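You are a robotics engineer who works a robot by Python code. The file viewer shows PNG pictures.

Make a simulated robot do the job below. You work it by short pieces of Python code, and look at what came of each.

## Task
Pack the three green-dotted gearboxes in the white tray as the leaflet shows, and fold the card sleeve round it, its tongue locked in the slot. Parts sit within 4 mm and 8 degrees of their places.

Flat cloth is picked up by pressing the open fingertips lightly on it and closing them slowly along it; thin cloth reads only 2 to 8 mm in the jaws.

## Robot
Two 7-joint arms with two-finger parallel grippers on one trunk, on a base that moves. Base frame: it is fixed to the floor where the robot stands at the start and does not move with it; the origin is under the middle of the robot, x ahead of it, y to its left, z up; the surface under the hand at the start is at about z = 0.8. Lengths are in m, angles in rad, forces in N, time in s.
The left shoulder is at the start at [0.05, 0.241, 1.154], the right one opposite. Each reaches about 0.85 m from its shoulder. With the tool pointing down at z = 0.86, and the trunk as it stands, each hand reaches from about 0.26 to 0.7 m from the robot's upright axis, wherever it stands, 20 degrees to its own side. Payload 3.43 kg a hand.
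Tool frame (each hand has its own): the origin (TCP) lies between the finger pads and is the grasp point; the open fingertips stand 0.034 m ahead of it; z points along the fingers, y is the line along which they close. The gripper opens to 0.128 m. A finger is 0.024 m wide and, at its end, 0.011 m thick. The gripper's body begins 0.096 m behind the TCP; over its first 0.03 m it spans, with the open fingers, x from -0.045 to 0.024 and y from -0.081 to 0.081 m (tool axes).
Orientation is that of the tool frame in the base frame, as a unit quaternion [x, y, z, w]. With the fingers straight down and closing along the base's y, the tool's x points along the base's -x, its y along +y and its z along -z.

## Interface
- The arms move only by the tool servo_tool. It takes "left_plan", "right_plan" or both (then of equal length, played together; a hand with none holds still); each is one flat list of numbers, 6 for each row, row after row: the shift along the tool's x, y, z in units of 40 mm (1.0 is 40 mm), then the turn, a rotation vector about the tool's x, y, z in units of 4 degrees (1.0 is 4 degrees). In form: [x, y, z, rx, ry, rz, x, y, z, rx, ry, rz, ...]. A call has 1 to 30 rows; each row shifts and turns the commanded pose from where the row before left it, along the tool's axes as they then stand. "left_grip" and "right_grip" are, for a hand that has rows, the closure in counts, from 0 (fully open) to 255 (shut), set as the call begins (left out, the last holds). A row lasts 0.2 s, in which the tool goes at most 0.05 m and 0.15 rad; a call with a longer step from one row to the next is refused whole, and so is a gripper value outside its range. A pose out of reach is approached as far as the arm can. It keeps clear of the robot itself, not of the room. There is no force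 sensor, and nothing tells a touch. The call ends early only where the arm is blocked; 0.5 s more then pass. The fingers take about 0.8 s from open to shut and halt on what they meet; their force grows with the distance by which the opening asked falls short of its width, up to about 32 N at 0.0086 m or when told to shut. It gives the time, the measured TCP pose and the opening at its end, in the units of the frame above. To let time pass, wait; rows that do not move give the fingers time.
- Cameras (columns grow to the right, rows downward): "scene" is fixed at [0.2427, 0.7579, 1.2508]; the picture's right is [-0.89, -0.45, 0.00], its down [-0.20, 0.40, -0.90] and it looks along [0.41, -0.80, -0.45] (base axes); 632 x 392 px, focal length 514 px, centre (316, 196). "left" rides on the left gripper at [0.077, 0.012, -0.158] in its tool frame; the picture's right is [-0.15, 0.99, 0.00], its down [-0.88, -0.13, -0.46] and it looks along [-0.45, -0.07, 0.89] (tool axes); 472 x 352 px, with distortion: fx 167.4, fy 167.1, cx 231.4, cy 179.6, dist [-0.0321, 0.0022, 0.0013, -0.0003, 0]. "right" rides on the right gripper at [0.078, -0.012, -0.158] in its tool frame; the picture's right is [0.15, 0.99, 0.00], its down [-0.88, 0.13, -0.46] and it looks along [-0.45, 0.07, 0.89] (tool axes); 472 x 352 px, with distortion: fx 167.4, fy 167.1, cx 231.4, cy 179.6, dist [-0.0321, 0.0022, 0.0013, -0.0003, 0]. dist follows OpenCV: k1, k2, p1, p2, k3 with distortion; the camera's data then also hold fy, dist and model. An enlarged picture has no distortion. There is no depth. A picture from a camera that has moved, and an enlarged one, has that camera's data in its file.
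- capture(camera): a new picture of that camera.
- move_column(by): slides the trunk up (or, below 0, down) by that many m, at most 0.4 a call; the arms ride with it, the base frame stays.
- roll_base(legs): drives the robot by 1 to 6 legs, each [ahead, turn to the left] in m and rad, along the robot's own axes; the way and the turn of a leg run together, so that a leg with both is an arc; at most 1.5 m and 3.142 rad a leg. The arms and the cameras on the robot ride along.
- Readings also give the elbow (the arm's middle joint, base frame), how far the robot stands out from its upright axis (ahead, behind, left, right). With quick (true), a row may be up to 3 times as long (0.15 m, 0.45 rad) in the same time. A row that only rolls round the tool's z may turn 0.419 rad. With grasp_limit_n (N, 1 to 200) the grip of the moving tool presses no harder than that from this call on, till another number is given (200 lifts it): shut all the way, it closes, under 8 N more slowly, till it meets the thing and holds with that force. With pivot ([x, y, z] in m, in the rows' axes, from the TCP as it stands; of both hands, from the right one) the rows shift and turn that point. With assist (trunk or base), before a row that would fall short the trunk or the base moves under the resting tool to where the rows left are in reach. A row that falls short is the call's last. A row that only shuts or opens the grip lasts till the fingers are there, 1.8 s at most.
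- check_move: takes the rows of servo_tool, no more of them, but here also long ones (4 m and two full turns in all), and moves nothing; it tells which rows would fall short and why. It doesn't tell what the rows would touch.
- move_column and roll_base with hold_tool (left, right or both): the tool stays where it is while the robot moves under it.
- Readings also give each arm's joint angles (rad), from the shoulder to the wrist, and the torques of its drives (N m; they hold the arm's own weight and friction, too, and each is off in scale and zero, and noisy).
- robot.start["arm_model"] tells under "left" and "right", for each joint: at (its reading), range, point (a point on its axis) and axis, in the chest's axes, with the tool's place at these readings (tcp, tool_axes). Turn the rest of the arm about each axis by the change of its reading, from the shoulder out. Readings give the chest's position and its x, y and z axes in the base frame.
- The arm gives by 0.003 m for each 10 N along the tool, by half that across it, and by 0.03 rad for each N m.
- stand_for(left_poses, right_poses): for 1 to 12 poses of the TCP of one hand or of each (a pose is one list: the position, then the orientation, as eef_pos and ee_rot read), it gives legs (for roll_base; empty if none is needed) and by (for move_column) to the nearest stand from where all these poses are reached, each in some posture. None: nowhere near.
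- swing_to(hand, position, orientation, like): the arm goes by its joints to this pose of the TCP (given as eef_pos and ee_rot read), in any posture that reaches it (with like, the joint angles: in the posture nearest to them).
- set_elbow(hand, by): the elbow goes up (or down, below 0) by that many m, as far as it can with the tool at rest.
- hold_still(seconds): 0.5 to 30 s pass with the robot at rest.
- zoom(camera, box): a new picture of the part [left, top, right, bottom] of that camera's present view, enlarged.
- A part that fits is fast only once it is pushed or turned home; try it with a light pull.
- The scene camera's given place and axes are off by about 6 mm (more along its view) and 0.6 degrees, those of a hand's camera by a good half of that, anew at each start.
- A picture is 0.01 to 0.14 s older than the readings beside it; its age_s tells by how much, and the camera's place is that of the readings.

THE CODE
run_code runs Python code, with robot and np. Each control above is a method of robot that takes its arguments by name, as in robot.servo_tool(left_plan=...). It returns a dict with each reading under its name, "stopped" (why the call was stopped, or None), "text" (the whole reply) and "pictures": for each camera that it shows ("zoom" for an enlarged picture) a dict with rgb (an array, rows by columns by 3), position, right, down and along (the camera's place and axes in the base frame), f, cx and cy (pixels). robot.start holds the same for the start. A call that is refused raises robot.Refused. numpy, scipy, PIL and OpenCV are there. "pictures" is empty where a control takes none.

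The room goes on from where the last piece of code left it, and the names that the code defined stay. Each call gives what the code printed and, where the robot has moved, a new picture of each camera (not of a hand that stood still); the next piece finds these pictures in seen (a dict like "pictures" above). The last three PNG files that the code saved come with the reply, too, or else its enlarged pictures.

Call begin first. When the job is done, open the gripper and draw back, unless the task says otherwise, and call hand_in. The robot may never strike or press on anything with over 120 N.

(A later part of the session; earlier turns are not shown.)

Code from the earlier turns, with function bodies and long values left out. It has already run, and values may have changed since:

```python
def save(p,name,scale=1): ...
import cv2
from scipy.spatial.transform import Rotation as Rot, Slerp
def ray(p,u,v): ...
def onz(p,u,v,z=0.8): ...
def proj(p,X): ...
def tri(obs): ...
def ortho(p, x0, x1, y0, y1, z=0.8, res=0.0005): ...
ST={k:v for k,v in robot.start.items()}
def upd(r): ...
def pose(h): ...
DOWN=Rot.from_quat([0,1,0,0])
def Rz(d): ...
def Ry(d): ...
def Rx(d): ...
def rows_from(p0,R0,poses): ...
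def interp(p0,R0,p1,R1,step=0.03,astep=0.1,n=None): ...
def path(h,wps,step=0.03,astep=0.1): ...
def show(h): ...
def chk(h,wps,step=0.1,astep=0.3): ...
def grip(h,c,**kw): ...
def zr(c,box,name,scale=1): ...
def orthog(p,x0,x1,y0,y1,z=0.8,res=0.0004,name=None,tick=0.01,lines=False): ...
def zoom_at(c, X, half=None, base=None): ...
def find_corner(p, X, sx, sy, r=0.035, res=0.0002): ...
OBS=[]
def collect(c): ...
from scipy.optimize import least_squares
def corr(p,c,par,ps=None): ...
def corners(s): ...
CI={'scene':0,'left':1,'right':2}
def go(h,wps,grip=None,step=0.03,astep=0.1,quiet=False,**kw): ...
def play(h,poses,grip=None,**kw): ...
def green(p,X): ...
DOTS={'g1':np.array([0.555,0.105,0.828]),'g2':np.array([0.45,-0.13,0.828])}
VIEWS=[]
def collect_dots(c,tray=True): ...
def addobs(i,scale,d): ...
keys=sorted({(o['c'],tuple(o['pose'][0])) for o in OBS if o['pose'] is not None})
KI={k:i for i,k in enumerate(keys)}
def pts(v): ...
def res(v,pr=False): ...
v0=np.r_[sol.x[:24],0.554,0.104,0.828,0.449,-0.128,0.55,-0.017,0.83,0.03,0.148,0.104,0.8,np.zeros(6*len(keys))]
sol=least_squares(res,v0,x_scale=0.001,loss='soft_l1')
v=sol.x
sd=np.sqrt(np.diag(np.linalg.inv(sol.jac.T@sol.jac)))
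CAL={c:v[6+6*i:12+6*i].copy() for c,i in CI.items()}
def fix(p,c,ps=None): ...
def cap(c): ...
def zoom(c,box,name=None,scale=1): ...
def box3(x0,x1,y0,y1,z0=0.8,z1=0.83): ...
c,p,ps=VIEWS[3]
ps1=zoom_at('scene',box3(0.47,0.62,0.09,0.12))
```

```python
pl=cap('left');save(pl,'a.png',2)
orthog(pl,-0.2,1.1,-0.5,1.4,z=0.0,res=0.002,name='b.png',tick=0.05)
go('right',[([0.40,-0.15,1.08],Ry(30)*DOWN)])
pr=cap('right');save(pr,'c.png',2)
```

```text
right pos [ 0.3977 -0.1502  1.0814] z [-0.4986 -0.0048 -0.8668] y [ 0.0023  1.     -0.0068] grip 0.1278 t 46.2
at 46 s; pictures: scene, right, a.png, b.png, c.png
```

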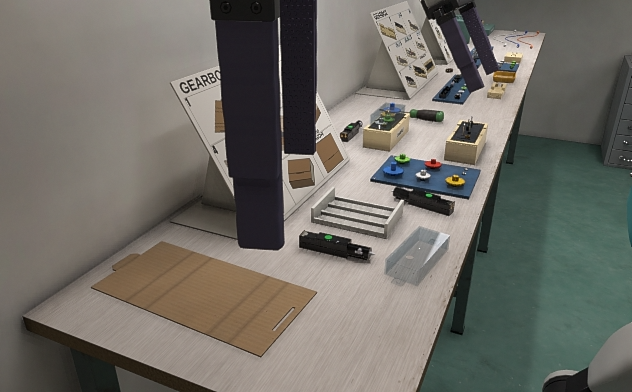

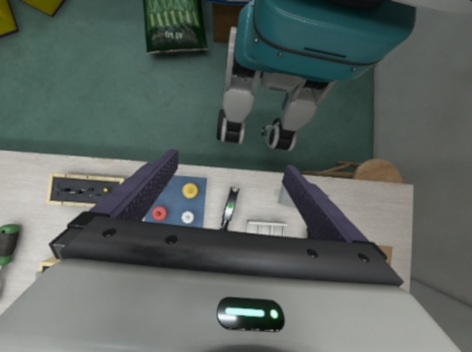

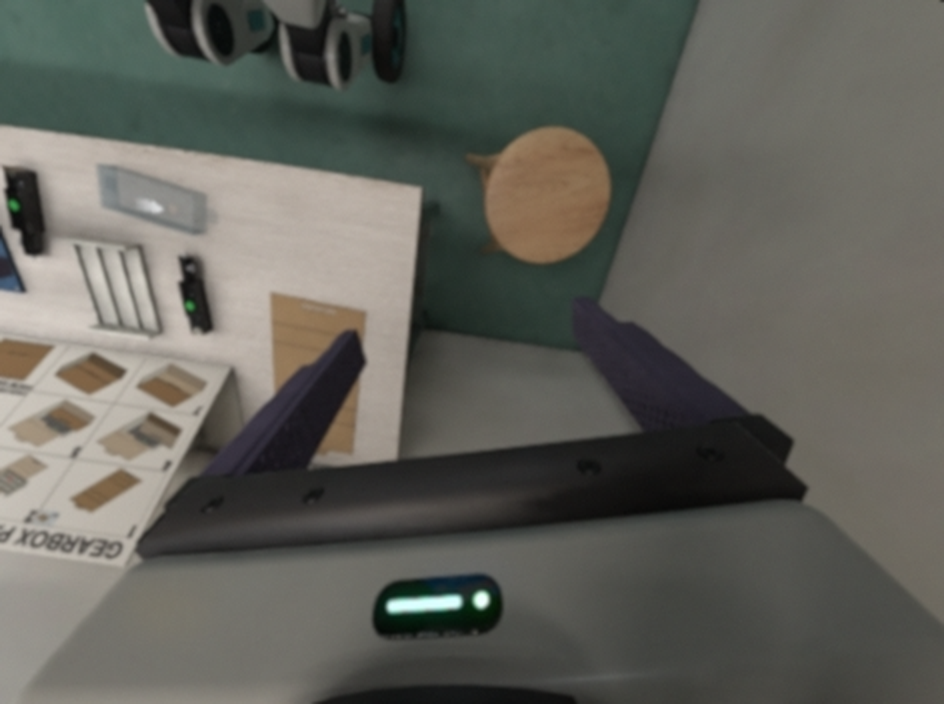

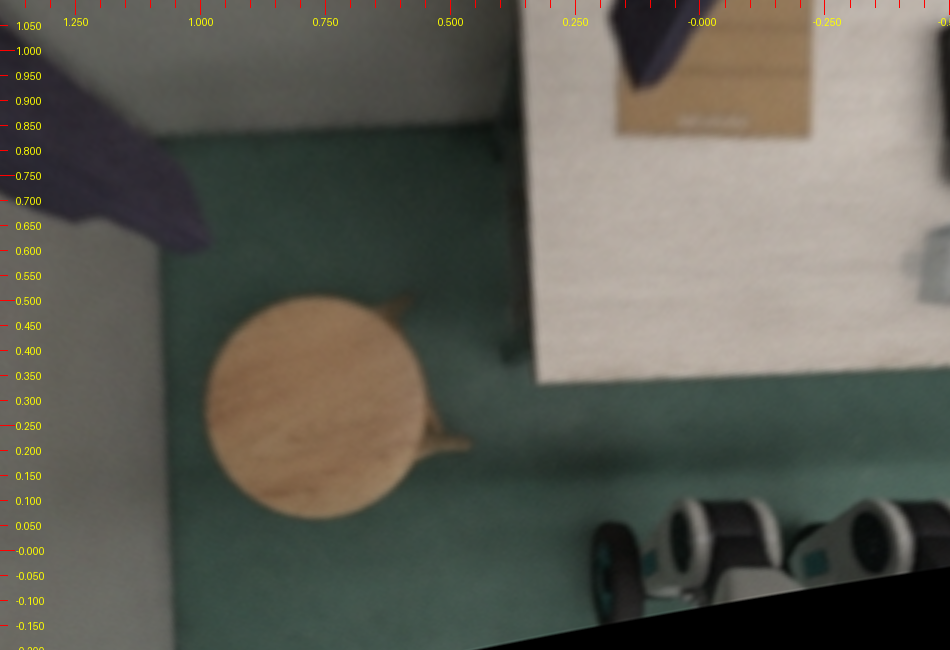

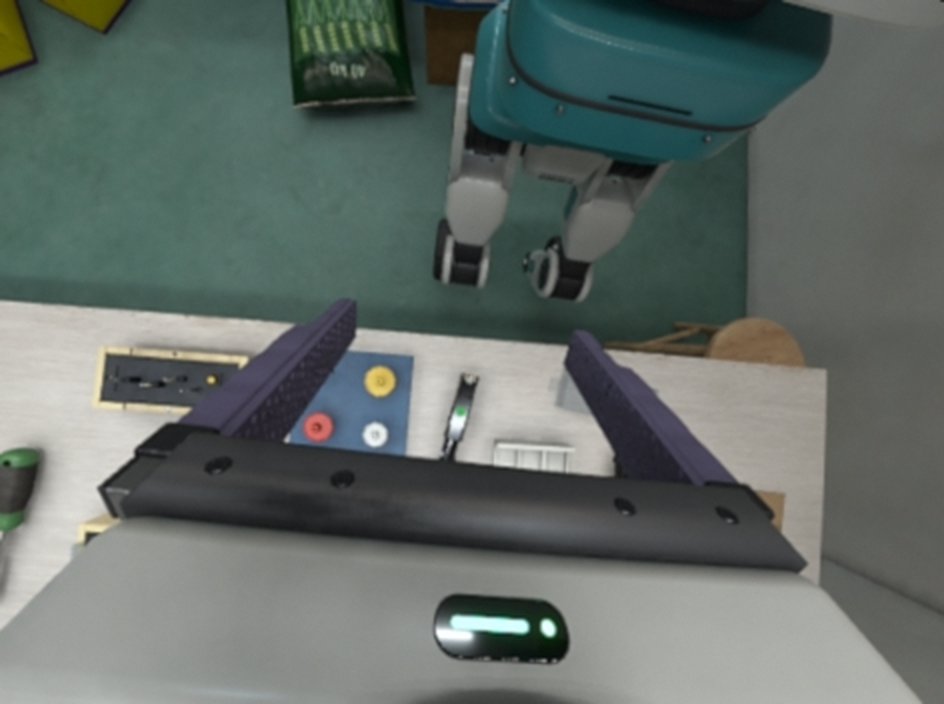

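```python
go('right',[([0.45,-0.15,1.0],DOWN)])
def raw(h,rows,**kw):
    r=upd(robot.servo_tool(**{h+'_plan':[float(x) for x in np.ravel(rows)]},**kw));return r
def rv(h,R0=DOWN): return np.degrees((pose(h)[1]*R0.inv()).as_rotvec())
for i in range(5):
    raw('right',[0]*6);print(pose('right')[0],rv('right'),ST['right_joint torques'],ST['t'],ST['chest position'])
for i in range(6):
    raw('right',[0,0,0.025,0,0,0]);print(pose('right')[0],rv('right'),ST['right_joint torques'],ST['t'])
for i in range(4):
    raw('right',[0,0,-0.025,0,0,0]);print(pose('right')[0],rv('right'),ST['right_joint torques'],ST['t'])
for i in range(4):
    raw('right',[0.025,0,0,0,0,0]);print(pose('right')[0],rv('right'),ST['right_joint torques'],ST['t'])
```

```text
right pos [ 0.4506 -0.1489  0.9994] z [-0.002  0.002 -1.   ] y [-0.002  1.     0.002] grip 0.1278 t 47.7
[ 0.4503 -0.1488  0.9996] [0.1146 0.2292 0.1146] [12.55, -0.05, 6.33, -2.59, 0.05, -0.03, 0.07] 48.1 [-0.0001, 0.0001, 1.152]
[ 0.4505 -0.1489  0.9995] [0.1146 0.2292 0.1146] [12.74, -0.18, 6.42, -2.37, 0.09, 0.01, 0.13] 48.4 [-0.0001, 0.0001, 1.152]
[ 0.4504 -0.1489  0.9994] [0.1146 0.2292 0.1146] [12.95, -0.33, 6.38, -2.25, 0.07, -0.02, 0.14] 48.7 [-0.0001, 0.0001, 1.152]
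[ 0.4504 -0.1489  0.9994] [0.1146 0.2292 0.1146] [13.13, -0.33, 6.32, -2.22, 0.09, -0.01, 0.13] 49.0 [-0.0001, 0.0001, 1.152]
[ 0.4504 -0.1489  0.9994] [0.1146 0.2292 0.1146] [13.07, -0.36, 6.33, -2.33, 0.11, -0.02, 0.12] 49.3 [-0.0001, 0.0001, 1.152]
[ 0.4489 -0.1484  0.9995] [0.1146 0.2292 0.1146] [13.05, 0.29, 6.33, -2.09, 0.03, -0.06, 0.15] 49.9
[ 0.4494 -0.1496  0.9976] [0.1146 0.2292 0.1146] [13.61, 0.19, 6.6, -1.97, 0.16, 0.1, 0.13] 50.6
[ 0.4491 -0.1498  0.9971] [0.1146 0.2292 0.1146] [12.72, 0.27, 6.33, -2.03, 0.03, -0.07, 0.14] 51.0
[ 0.4501 -0.1496  0.9947] [0.2292 0.2292 0.1146] [12.72, -0.61, 6.33, -2.02, 0.01, -0.09, 0.19] 51.6
[ 0.4501 -0.1498  0.9943] [0.1146 0.2292 0.1146] [12.82, -0.25, 6.4, -2.07, 0.03, -0.08, 0.14] 52.0
[ 0.4506 -0.1496  0.9918] [0.1146 0.2292 0.1146] [12.65, -0.14, 6.35, -2.07, 0.03, -0.07, 0.15] 52.6
[ 0.4501 -0.1505  0.9938] [0.1146 0.2292 0.1146] [13.43, 0.13, 6.5, -2.34, 0.16, 0.09, 0.11] 53.2
[ 0.449  -0.1496  0.9963] [0.1146 0.2292 0.1146] [13.34, -0.02, 6.45, -2.43, 0.14, 0.05, 0.09] 53.6
[ 0.4474 -0.1492  0.9961] [0.1146 0.2292 0.1146] [13.33, 0.24, 6.47, -1.97, 0.13, 0.04, 0.15] 54.0
[ 0.4489 -0.1493  0.9973] [0.1146 0.2292 0.1146] [13.25, -0.2, 6.52, -2.48, 0.16, 0.06, 0.1] 54.4
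[ 0.4489 -0.1497  0.9968] [0.1146 0.2292 0.1146] [12.74, -0.66, 6.27, -2.02, 0.01, -0.07, 0.15] 54.9
[ 0.4489 -0.1497  0.9967] [0.1146 0.2292 0.1146] [12.97, -0.32, 6.43, -2.23, 0.09, -0.01, 0.13] 55.2
[ 0.4476 -0.1503  0.9972] [0.1146 0.2292 0.1146] [13.44, 0.18, 6.45, -2.22, 0.06, -0.04, 0.14] 55.7
[ 0.4461 -0.1491  0.9973] [0.2292 0.2292 0.1146] [13.36, -0.68, 6.57, -2.36, 0.13, 0.06, 0.1] 56.2
at 56 s; pictures: scene, right
```

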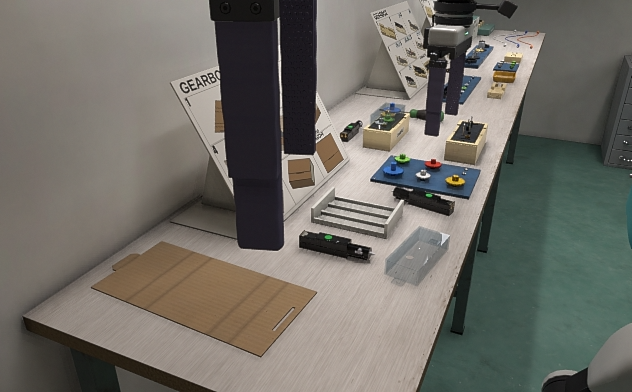

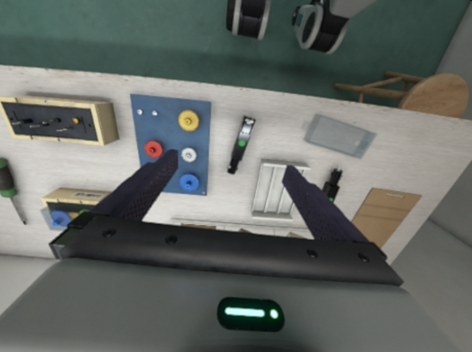

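```python
AM=robot.start['arm_model']
def fk(h,q):
    m=AM[h];P=[np.array(x,float) for x in m['point']];A=[np.array(x,float) for x in m['axis']];t=np.array(m['tcp'],float);T=np.array(m['tool_axes'],float)
    for i in range(7):
        R=Rot.from_rotvec(A[i]/np.linalg.norm(A[i])*(q[i]-m['at'][i]))
        for j in range(i+1,7):P[j]=P[i]+R.apply(P[j]-P[i]);A[j]=R.apply(A[j])
        t=P[i]+R.apply(t-P[i]);T=R.apply(T)
    return t,T,np.array(P),np.array(A)
def force(h,tau0):
    t,T,P,A=fk(h,ST[h+'_joint angles']);t=t+0.03*T[2]
    J=np.cross(A,t-P);w=1/np.array([.4,.4,.2,.2,.07,.07,.05])
    F=-np.linalg.lstsq(J*w[:,None],(np.array(ST[h+'_joint torques'])-tau0)*w,rcond=None)[0]
    return np.array(ST['chest axes']).T@F
def tau(h): return np.array(ST[h+'_joint torques'])
CMD={}
def sync(h=None):
    for k in([h] if h else['left','right']):CMD[k]=pose(k)
sync()
def cpath(h,wps,step,astep):
    p,R=CMD[h];out=[]
    for w in wps:
        p1,R1=w[0],w[1]
        if R1 is None:R1=R
        out+=interp(p,R,p1,R1,w[2] if len(w)>2 else step,astep);p,R=np.array(p1,float),R1
    return out
def extra(r): return [l for l in r['text'].split('\n') if not l.startswith(('left_','right_','chest','stands','robot x','trunk travel','t:'))]
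def run(P,grips={},free=True,quiet=False,**kw):
    # P: dict hand->list of poses
    n=max(len(x) for x in P.values());P={h:x+[x[-1]]*(n-len(x)) for h,x in P.items()}
    for i in range(0,n,30):
        a={}
        for h in P:
            a[h+'_plan']=[float(x) for row in rows_from(*CMD[h],P[h][i:i+30]) for x in row]
            if grips.get(h) is not None:a[h+'_grip']=int(grips[h])
        r=upd(robot.servo_tool(**a,**kw));ex=extra(r)
        bad=bool(r['stopped']) or any('out of reach' in l for l in ex)
        if ex:print(ex)
        for h in P:
            CMD[h]=(np.array(P[h][i:i+30][-1][0],float),P[h][i:i+30][-1][1])
        if bad:
            print('!! STOP/SHORT',r['stopped'])
            for h in P:sync(h);show(h)
            raise RuntimeError('short')
    for h in P:
        p,R=pose(h);e=p-CMD[h][0];w=(R*CMD[h][1].inv()).as_rotvec()
        if not quiet:print(h,'at',p,'err mm',np.round(e*1000,1),'deg',np.round(np.degrees(w),1),'grip',ST[h+'_grip_width'],'t',ST['t'])
        if free:
            g=0.5 if np.linalg.norm(e)<0.003 else 0.8
            CMD[h]=(CMD[h][0]+g*e,Rot.from_rotvec(w*0.5)*CMD[h][1])
    return r
def mv(h,wps,grip=None,step=0.03,astep=0.1,free=True,quiet=False,**kw):
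    return run({h:cpath(h,wps,step,astep)},{h:grip},free,quiet,**kw)
def mv2(L,Rr,gl=None,gr=None,step=0.03,astep=0.1,**kw):
    return run({'left':cpath('left',L,step,astep),'right':cpath('right',Rr,step,astep)},{'left':gl,'right':gr},**kw)
def counts(w): return int(round(255*(1-w/0.128)))
def grip(h,w=None,c=None,**kw):
    c=counts(w) if c is None else c
    r=upd(robot.servo_tool(**{h+'_plan':[0]*6,h+'_grip':int(c)},**kw));print(h,'grip',ST[h+'_grip_width'],r['stopped']);return r
def probe(h,d,n,R=None,Fmax=5,tau0=None):
    d=np.array(d,float);tau0=tau(h) if tau0 is None else tau0
    for i in range(n):
        mv(h,[(CMD[h][0]+d,R)],free=False,quiet=True);F=force(h,tau0)
        print('cmd',CMD[h][0],'err',np.round((pose(h)[0]-CMD[h][0])*1000,1),'F',np.round(F,1))
        if -F@d/np.linalg.norm(d)>Fmax:return True
    return False
mv('left',[([0.55,0.33,0.98],DOWN),([0.585,0.289,0.87],DOWN)],grip=counts(0.09))
mv('left',[([0.585,0.289,0.846],DOWN)],step=0.01)
mv('left',[([0.585,0.289,0.843],DOWN)],step=0.01)
probe('left',[0,0,-0.001],10,Fmax=4)
p=zoom_at('scene',box3(0.55,0.62,0.23,0.35,0.8,0.83));save(p,'a.png',1.5)
```

```text
["left joints allow a turn about the tool's z of: [0.349, -5.76]"]
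left at [0.5839 0.2864 0.8695] err mm [-1.1 -2.6 -0.5] deg [-0.3  0.2  0.3] grip 0.0901 t 59.7
["left joints allow a turn about the tool's z of: [0.175, -5.76]"]
left at [0.5853 0.2893 0.8455] err mm [ 0.3  0.3 -0.5] deg [ 0.2 -0.   0.3] grip 0.0901 t 60.8
["left joints allow a turn about the tool's z of: [0.175, -5.76]"]
left at [0.585  0.2898 0.8428] err mm [ 0.   0.8 -0.2] deg [-0.2 -0.2 -0.1] grip 0.0901 t 61.3
["left joints allow a turn about the tool's z of: [0.175, -5.76]"]
cmd [0.585  0.2894 0.8419] err [-1.1  1.6 -0.9] F [-0.2 -0.1  0.6]
["left joints allow a turn about the tool's z of: [0.175, -5.76]"]
cmd [0.585  0.2894 0.8409] err [-0.3  0.6 -0.9] F [-0.7 -0.2  0.4]
["left joints allow a turn about the tool's z of: [0.175, -5.76]"]
cmd [0.585  0.2894 0.8399] err [ 0.2 -0.1 -1.5] F [-0.7 -0.2  0.3]
["left joints allow a turn about the tool's z of: [0.175, -5.76]"]
cmd [0.585  0.2894 0.8389] err [-0.7  0.6 -1.4] F [-0.3  0.1  0.6]
["left joints allow a turn about the tool's z of: [0.175, -5.76]"]
cmd [0.585  0.2894 0.8379] err [ 0.1  1.4 -0.4] F [-0.5  0.   0.4]
["left joints allow a turn about the tool's z of: [0.175, -5.76]"]
cmd [0.585  0.2894 0.8369] err [ 0.5  0.4 -0.7] F [-0.2  0.   0.7]
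["left joints allow a turn about the tool's z of: [0.175, -5.76]"]
cmd [0.585  0.2894 0.8359] err [0.6 0.3 0.2] F [-1.1  0.1  2.4]
["left joints allow a turn about the tool's z of: [0.175, -5.76]"]
cmd [0.585  0.2894 0.8349] err [0.6 0.2 1.1] F [1.  1.  3.1]
["left joints allow a turn about the tool's z of: [0.175, -5.76]"]
cmd [0.585  0.2894 0.8339] err [0.5 0.2 2.1] F [-0.3 -0.9  5.3]
at 66 s; pictures: scene, left, a.png
```

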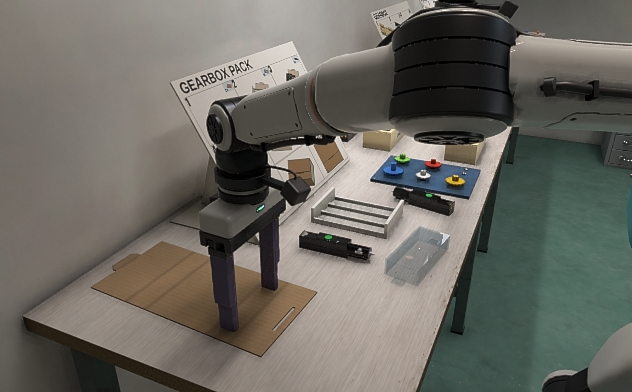

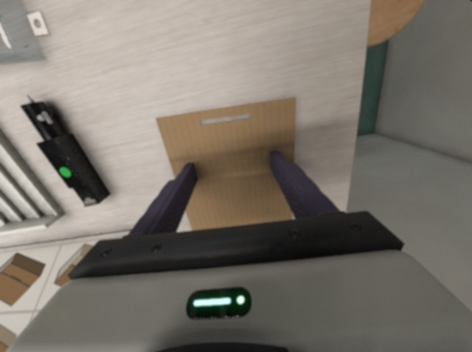

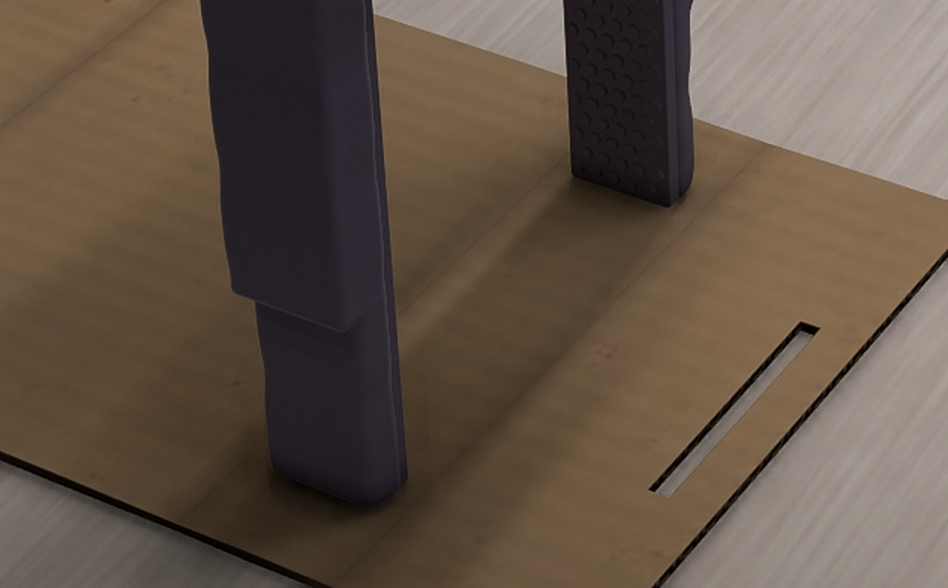

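```python
def extra(r): return [l for l in r['text'].split('\n') if not l.startswith(('left_','right_','chest','stands','robot x','trunk travel','t:')) and 'joints allow a turn' not in l]
t0=tau('left')
mv('left',[([0.545,0.2894,0.8339],DOWN)],step=0.005,free=False);print(force('left',t0))
ps=zoom('scene',[80,200,400,392]);orthog(ps,0.40,0.86,0.17,0.47,z=0.8027,res=0.0005,name='a.png')
```

```text
left at [0.5488 0.2899 0.8367] err mm [3.8 0.5 2.8] deg [-0.  -0.3 -0.1] grip 0.0901 t 67.7
[3.8081 0.4353 0.3505]
at 68 s; pictures: scene, left, a.png
```

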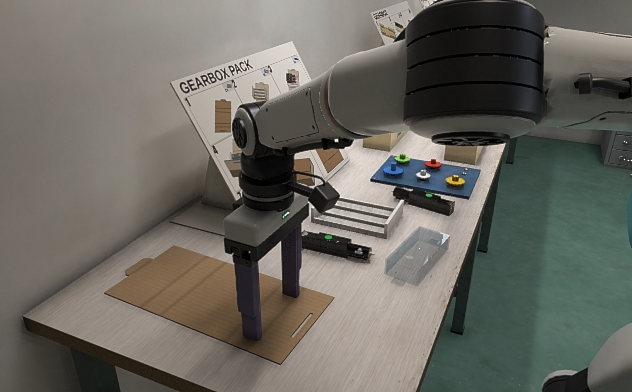

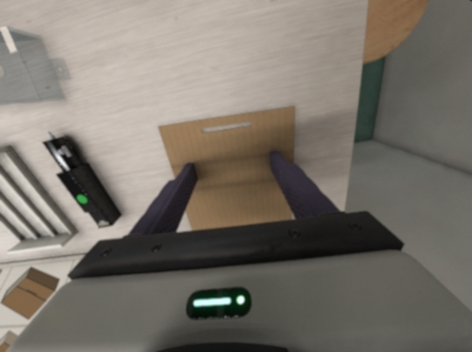

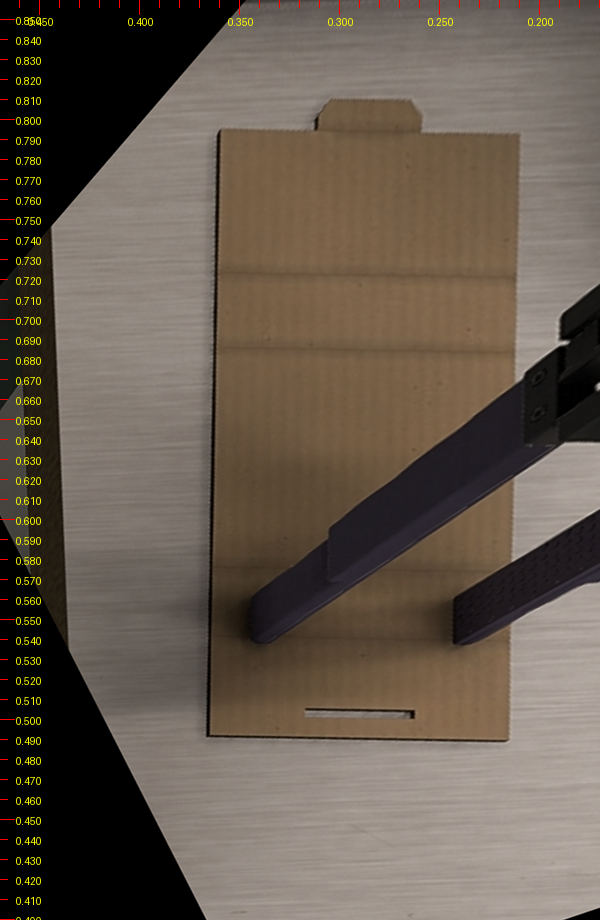

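```python
mv('left',[([0.545,0.2894,0.8332],DOWN),([0.47,0.297,0.8332],Rz(0.6)*DOWN)],step=0.006,free=False);print(force('left',t0))
ps=zoom('scene',[80,200,440,392]);orthog(ps,0.33,0.80,0.17,0.47,z=0.8027,res=0.0005,name='a.png')
```

```text
left at [0.471  0.2973 0.8369] err mm [1.  0.3 3.7] deg [ 0.  -0.5 -0.1] grip 0.0901 t 71.0
[5.3676 0.2082 0.701 ]
at 71 s; pictures: scene, left, a.png
```

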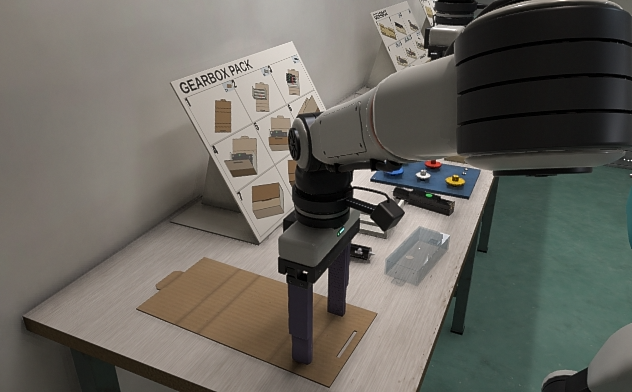

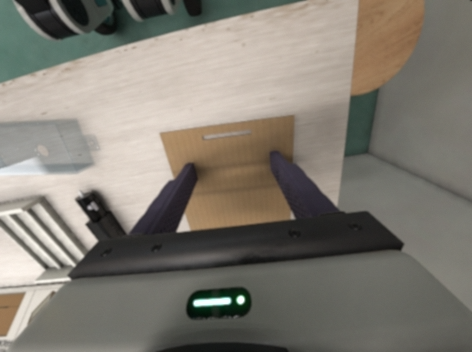

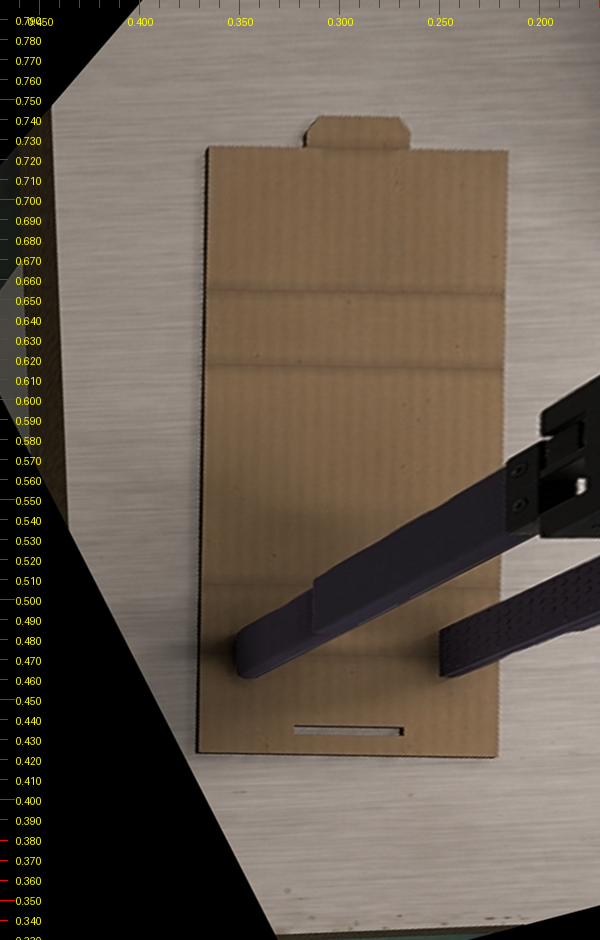

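```python
mv('left',[([0.415,0.297,0.8332],Rz(0.8)*DOWN)],step=0.006,free=False)
mv('left',[([0.415,0.297,0.86],None,0.01),([0.50,0.30,0.95],DOWN)],grip=None)
grip('left',0.128)
p=zoom_at('left',box3(0.36,0.70,0.21,0.38,0.8,0.8));orthog(p,0.33,0.72,0.17,0.47,z=0.8027,res=0.0004,name='a.png')
```

```text
left at [0.4148 0.2973 0.8366] err mm [-0.2  0.3  3.4] deg [ 0.  -0.2  0.1] grip 0.0901 t 73.2
left at [0.4976 0.3034 0.9518] err mm [-2.4  3.4  1.8] deg [-0.1  0.2  0.1] grip 0.0901 t 75.3
left grip 0.128 None
at 76 s; pictures: scene, left, a.png
```

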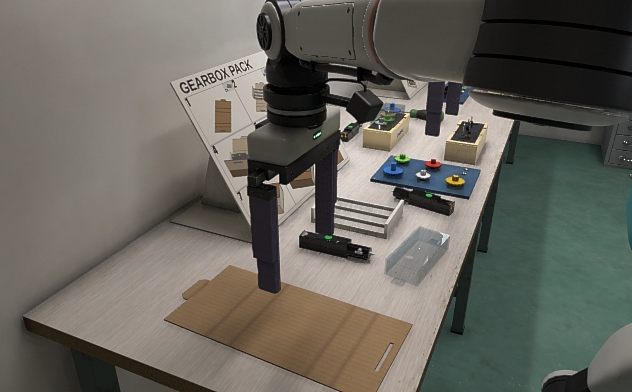

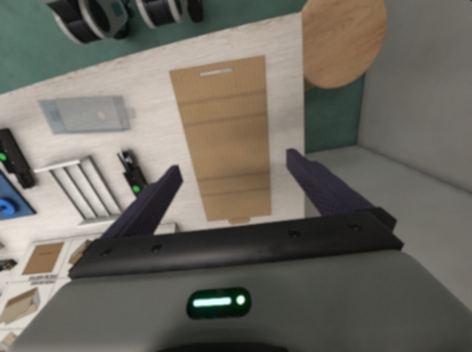

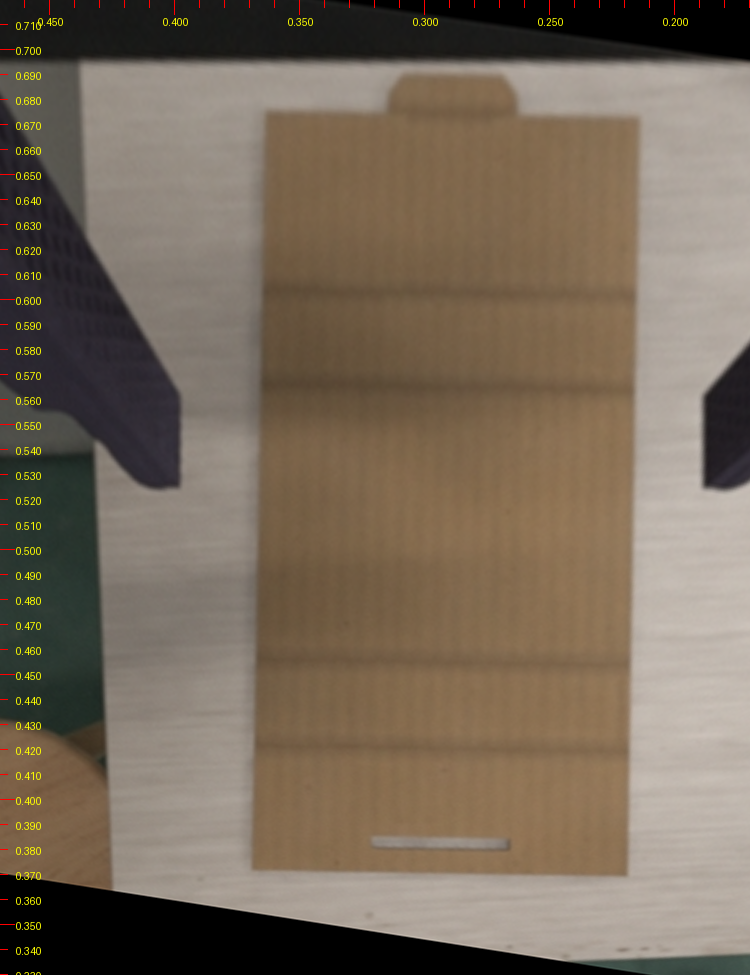

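```python
sync('right')
mv('right',[([0.42,-0.36,1.05],DOWN)])
RT=Rz(2.4)*DOWN
mv('left',[([0.53,0.10,0.96],RT),([0.5536,-0.0232,0.90],RT)])
mv('left',[([0.5536,-0.0232,0.885],RT)],step=0.01)
p=zoom_at('left',box3(0.47,0.64,-0.10,0.05));orthog(p,0.45,0.66,-0.13,0.08,z=0.8305,res=0.0003,name='a.png',tick=0.005)
```

```text
right at [ 0.4181 -0.3602  1.0466] err mm [-1.9 -0.2 -3.4] deg [ 0.1 -0.2  0.2] grip 0.1278 t 78.1
left at [ 0.5544 -0.0257  0.8981] err mm [ 0.8 -2.5 -1.9] deg [0.2 0.  0. ] grip 0.128 t 80.9
left at [ 0.5551 -0.0251  0.8832] err mm [ 1.5 -1.9 -1.8] deg [ 0.2 -0.1  0. ] grip 0.128 t 81.6
at 82 s; pictures: scene, right, left, a.png
```

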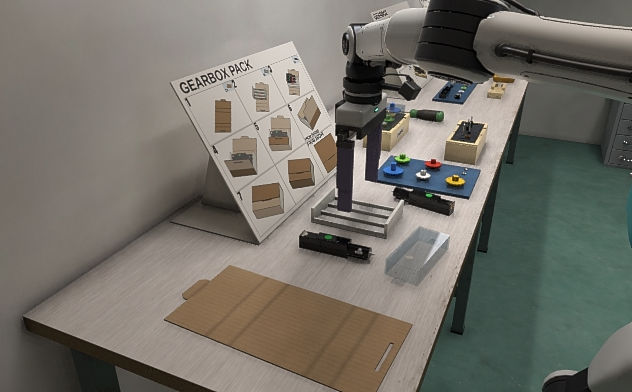

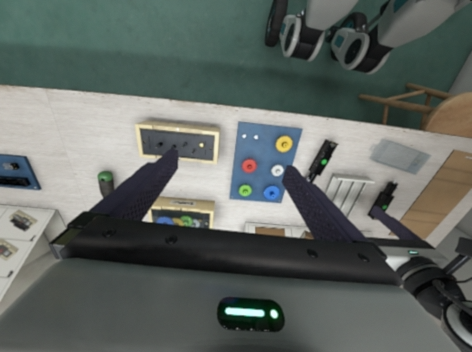

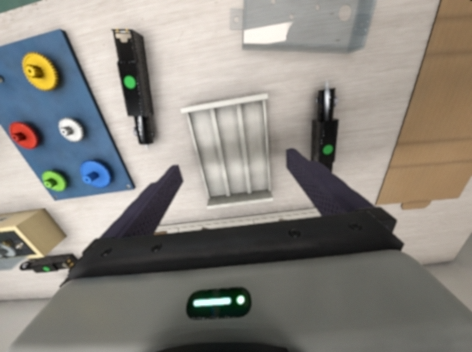

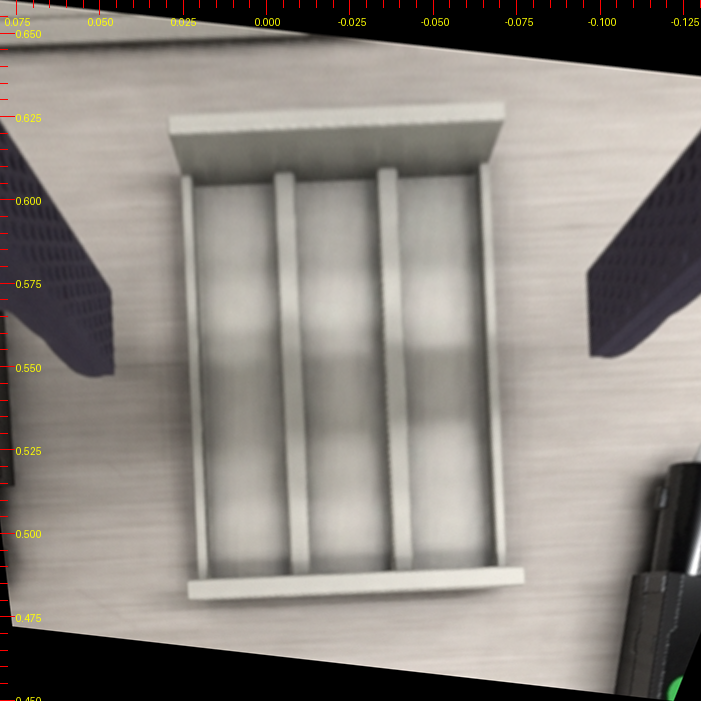

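```python
def settle(h,P,R,tol=0.0007,n=4,atol=0.3):
    for i in range(n):
        p,Q=pose(h);e=np.array(P)-p;w=(R*Q.inv()).as_rotvec()
        if np.abs(e).max()<tol and np.degrees(np.abs(w).max())<atol:break
        mv(h,[(CMD[h][0]+0.8*e,Rot.from_rotvec(0.8*w)*CMD[h][1])],free=False,quiet=True)
    p,Q=pose(h);print(h,'settled',p,'err',np.round((p-P)*1000,1),np.round(np.degrees((Q*R.inv()).as_rotvec()),1))
P=np.array([0.5544,-0.0238,0.8358])
mv('left',[(P+[0,0,0.008],RT)],step=0.01)
mv('left',[(P,RT)],step=0.004);settle('left',P,RT)
grip('left',c=255,grasp_limit_n=14)
mv('left',[(P+[0,0,0.015],RT,0.005),(P+[0,0,0.08],RT,0.02)])
```

```text
left at [ 0.5535 -0.0224  0.8443] err mm [-0.9  1.4  0.5] deg [ 0.1 -0.2 -0.1] grip 0.128 t 82.9
left at [ 0.5541 -0.0231  0.8354] err mm [-0.3  0.7 -0.4] deg [ 0.1  0.  -0.1] grip 0.128 t 83.7
left settled [ 0.5541 -0.0238  0.836 ] err [-0.3  0.   0.2] [-0.1  0.3 -0.1]
left grip 0.1015 None
left at [ 0.5576 -0.0228  0.9176] err mm [3.2 1.  1.8] deg [-0.3  0.2 -0.1] grip 0.1015 t 90.0
at 90 s; pictures: scene, left
```

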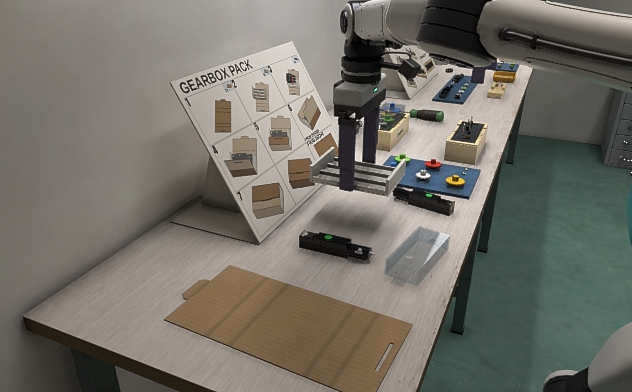

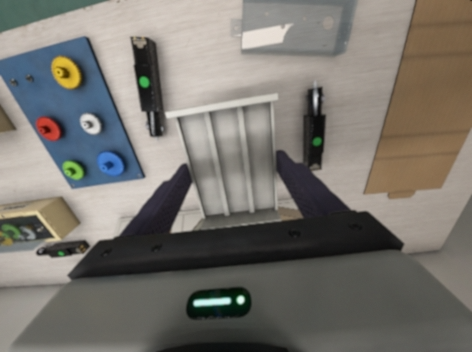

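```python
RP=Rz(89)*DOWN
P=np.array([0.5102,0.2915,0.8387])
mv('left',[([0.52,0.12,0.92],Rz(30)*DOWN),([0.51,0.2915,0.90],RP),(P+[0,0,0.02],RP,0.01),(P+[0,0,0.004],RP,0.005)],step=0.02,astep=0.08)
settle('left',P+[0,0,0.004],RP)
p=zoom_at('left',box3(0.43,0.59,0.2,0.38));orthog(p,0.40,0.62,0.18,0.40,z=0.8027,res=0.0003,name='a.png',tick=0.005)
ps=zoom_at('scene',box3(0.43,0.59,0.22,0.37));save(ps,'b.png',1.5)
```

```text
left at [0.507  0.2908 0.8422] err mm [-3.2 -0.7 -0.5] deg [-0.2 -0.2  0.2] grip 0.1015 t 96.3
left settled [0.509  0.2892 0.8417] err [-1.2 -2.3 -1. ] [-0.2  0.  -0.3]
at 98 s; pictures: scene, left, a.png, b.png
```

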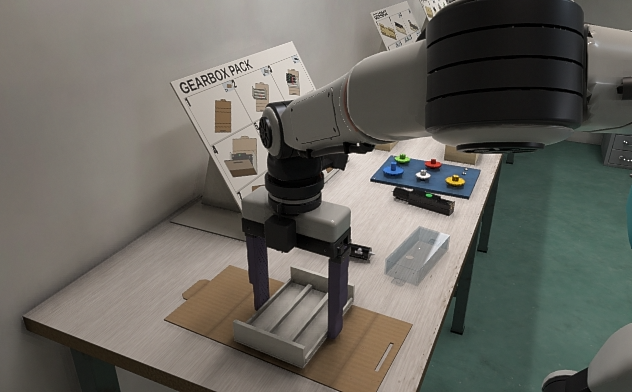

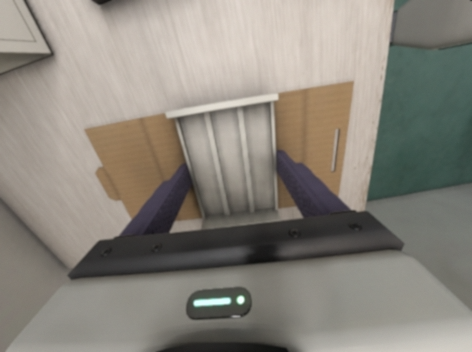

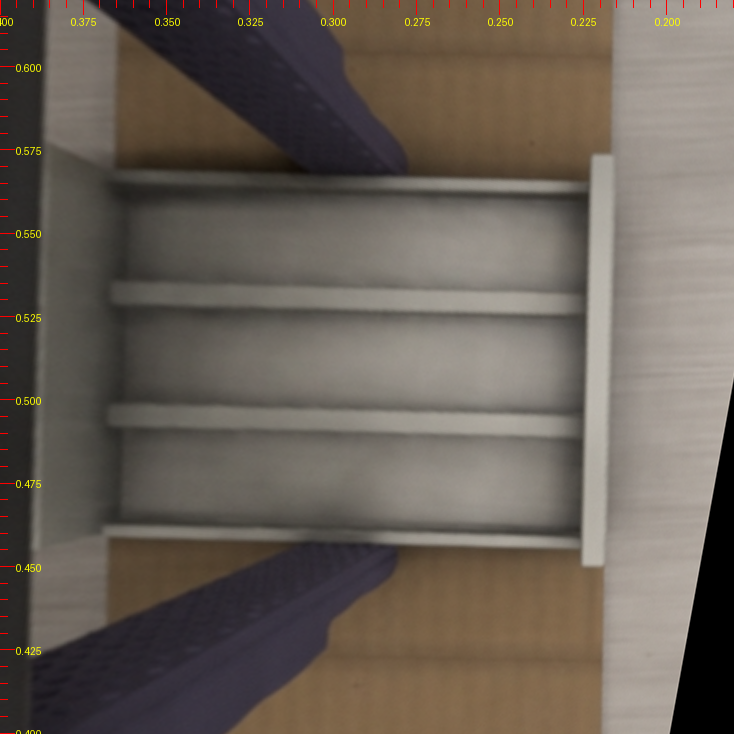

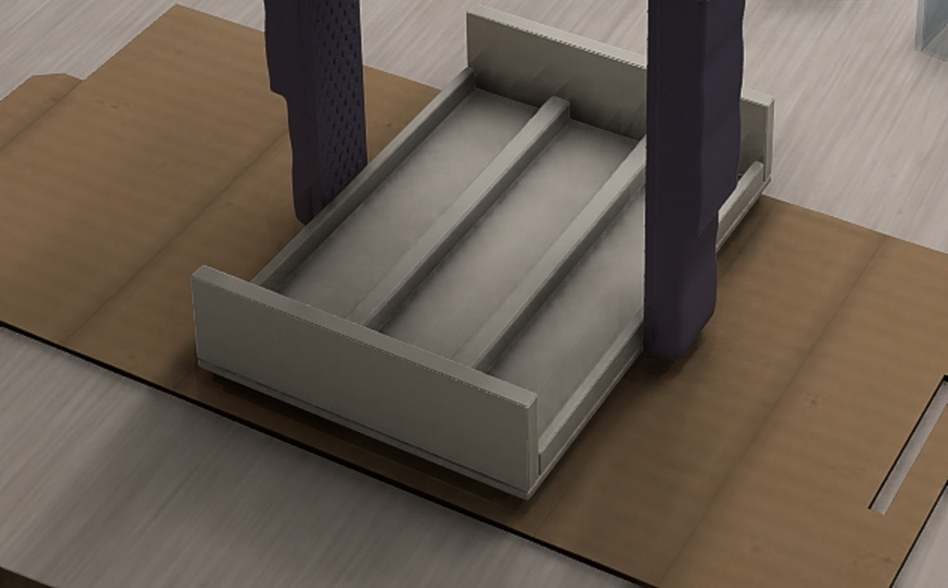

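```python
def U(p,u,v,z,s=1.5): return onz(p,(u+.5)/s-.5,(v+.5)/s-.5,z)
zb=0.8055;zt=zb+0.030
for n,a in dict(FLt=(192,275,zt),NLt=(530,406,zt),FLb=(198,366,zb),NLb=(529,498,zb),NRt=(774,97,zt),FRt=(472,7,zt),NRb=(770,186,zb),c3L=(164,383,.8027),c4L=(65,345,.8027),c2L=(494,516,.8027),c1L=(672,582,.8027),c1R=(882,234,.8027),frc=(177,4,.8027)).items():print(n,U(ps,*a))
orthog(ps,0.40,0.62,0.18,0.40,z=0.8027,res=0.0003,name='a.png',tick=0.005)
```

```text
FLt [0.5648 0.3585 0.8355]
NLt [0.4626 0.361  0.8355]
FLb [0.5646 0.3596 0.8055]
NLb [0.463  0.3614 0.8055]
NRt [0.4592 0.2162 0.8355]
FRt [0.5607 0.2156 0.8355]
NRb [0.4582 0.2189 0.8055]
c3L [0.5708 0.3667 0.8027]
c4L [0.6036 0.3668 0.8027]
c2L [0.4692 0.3682 0.8027]
c1L [0.4205 0.3673 0.8027]
c1R [0.4218 0.2212 0.8027]
frc [0.6736 0.2165 0.8027]
at 98 s; pictures: a.png
```

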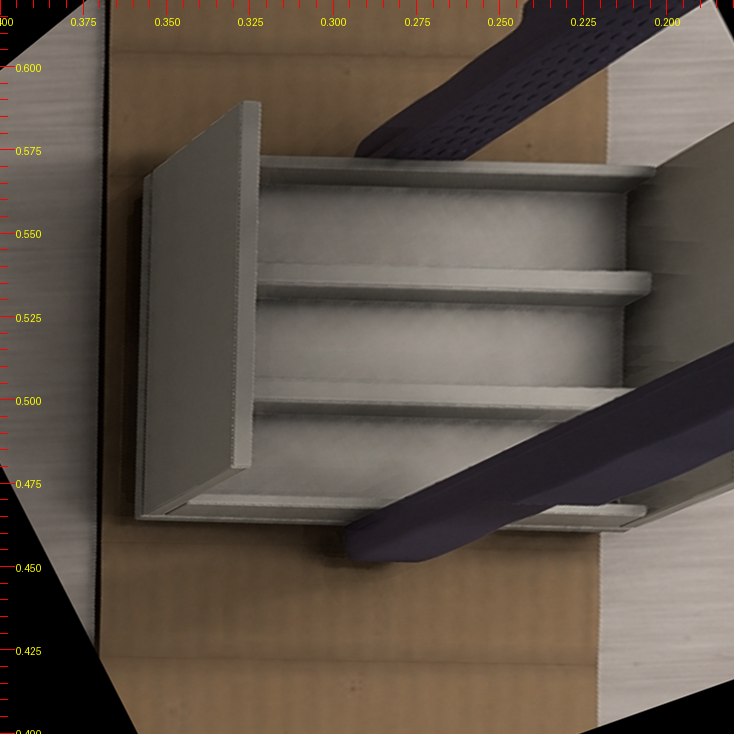

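```python
print(CMD['left'][0],pose('left')[0])
RP=Rz(89.0)*DOWN
P=np.array([0.509,0.2922,0.8387])
upd(robot.hold_still(seconds=0.6));print(pose('left')[0])
mv('left',[(P+[0,0,0.003],RP)],step=0.001,free=False)
upd(robot.hold_still(seconds=0.6));print(pose('left')[0])
```

```text
[0.5109 0.2895 0.8428] [0.509  0.2892 0.8417]
[0.5089 0.2892 0.8416]
left at [0.5079 0.2933 0.8406] err mm [-1.1  1.1 -1.1] deg [-0.2  0.   0.2] grip 0.1015 t 100.1
[0.508  0.2933 0.8406]
at 101 s; pictures: scene, left
```

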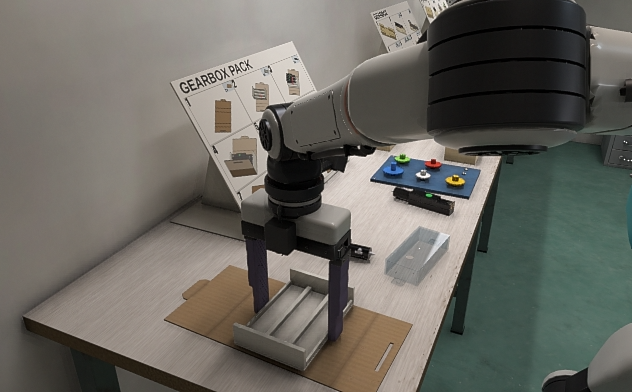

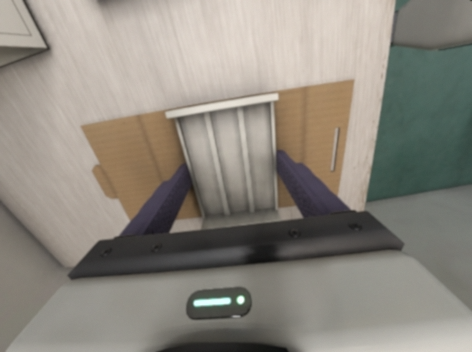

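```python
t0=tau('left')
mv('left',[([0.5096,0.2918,0.8385],RP)],step=0.001,free=False);print(force('left',t0))
ps=zoom_at('scene',box3(0.43,0.59,0.22,0.37));orthog(ps,0.40,0.62,0.18,0.40,z=0.8027,res=0.0003,name='a.png',tick=0.005)
```

```text
left at [0.5085 0.2919 0.8389] err mm [-1.1  0.1  0.4] deg [-0.1 -0.1  0.2] grip 0.1015 t 101.7
[-0.2188 -0.0293  0.4613]
at 102 s; pictures: scene, a.png
```

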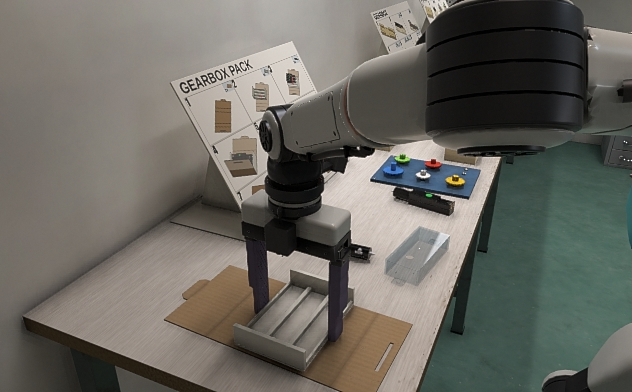

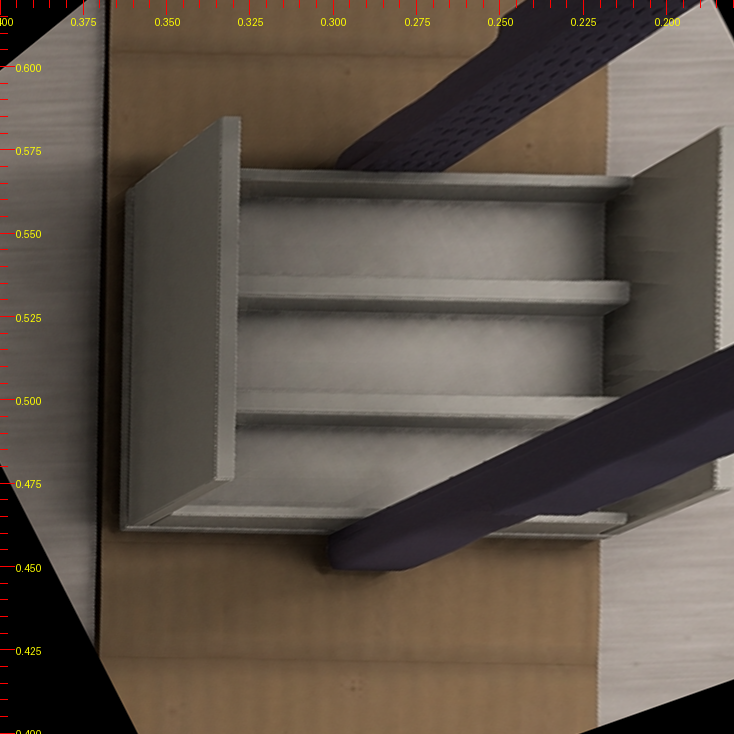

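```python
mv('left',[([0.5096,0.2935,0.8383],RP)],step=0.001,free=False)
probe('left',[0,0,-0.001],4,Fmax=2,tau0=t0)
ps=zoom_at('scene',box3(0.43,0.59,0.22,0.37));orthog(ps,0.40,0.62,0.18,0.40,z=0.8027,res=0.0003,name='a.png',tick=0.005)
p=zoom_at('left',box3(0.43,0.59,0.2,0.38));orthog(p,0.40,0.62,0.18,0.40,z=0.8027,res=0.0003,name='b.png',tick=0.005);print(p['position'])
```

```text
left at [0.5092 0.2943 0.8386] err mm [-0.4  0.8  0.3] deg [-0.2  0.   0.2] grip 0.1015 t 102.3
cmd [0.5096 0.2935 0.8373] err [-1.   1.9  0.1] F [-0.2 -0.   0.9]
cmd [0.5096 0.2935 0.8363] err [-0.9  1.9  0.9] F [-0.6  0.6  3. ]
[0.4974 0.2219 0.9944]
at 103 s; pictures: scene, left, a.png, b.png
```

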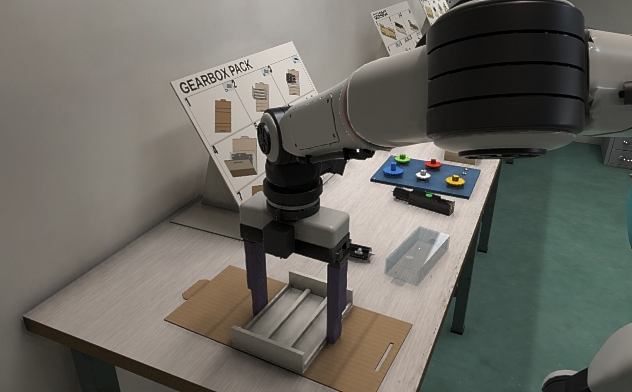

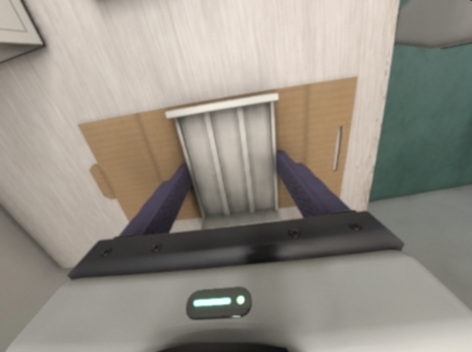

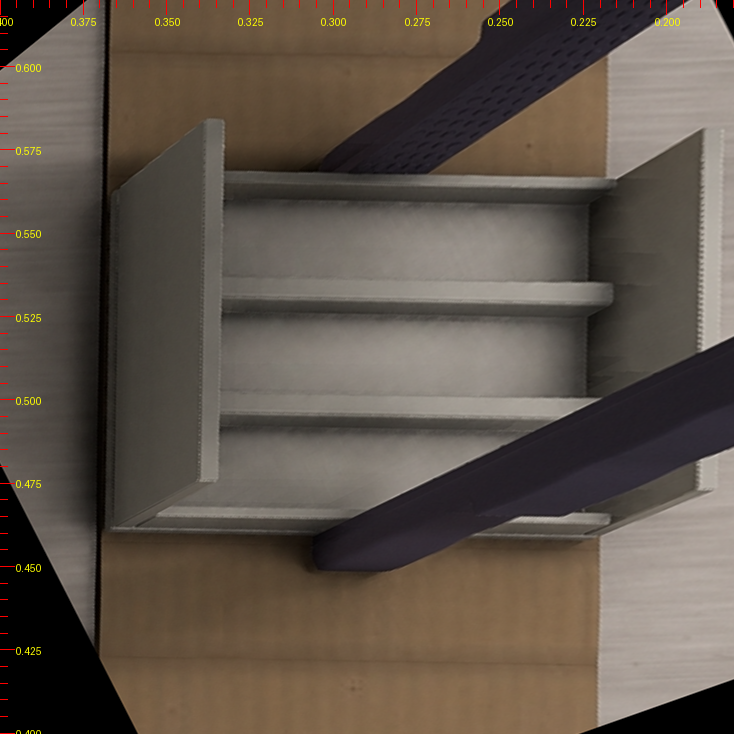

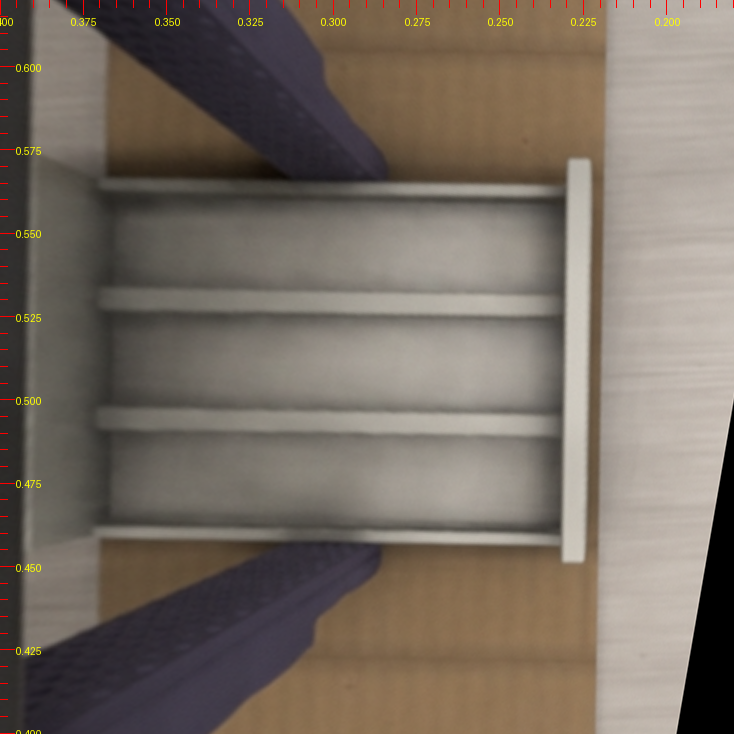

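```python
mv('left',[([0.5092,0.2945,0.8374],RP)],step=0.001,free=False)
grip('left',0.118)
mv('left',[([0.5092,0.2945,0.86],RP,0.006),([0.5092,0.2945,0.93],RP)])
p=zoom_at('left',box3(0.43,0.59,0.2,0.38));orthog(p,0.40,0.62,0.18,0.40,z=0.8327,res=0.0003,name='a.png',tick=0.005)
G1=np.array([0.5544,0.1029]);a1=3.3
c1=G1-0.012*np.array([np.cos(np.radians(a1)),np.sin(np.radians(a1))])
mv('left',[([0.52,0.18,0.93],Rz(45)*DOWN),([c1[0],c1[1],0.885],Rz(a1)*DOWN)],grip=counts(0.06))
p=zoom_at('left',box3(0.46,0.62,0.07,0.135));orthog(p,0.46,0.63,0.05,0.15,z=0.8263,res=0.0002,name='b.png',tick=0.005)
```

```text
left at [0.5089 0.2959 0.8365] err mm [-0.3  1.4 -0.9] deg [-0.2  0.   0.2] grip 0.1015 t 104.0
left grip 0.1177 None
left at [0.5082 0.2951 0.9306] err mm [-1.   0.6  0.6] deg [-0.2  0.   0.2] grip 0.1177 t 106.7
left at [0.5416 0.1033 0.8835] err mm [-0.8  1.1 -1.5] deg [-0.1 -0.3 -0.1] grip 0.0604 t 110.9
at 111 s; pictures: scene, left, a.png, b.png
```

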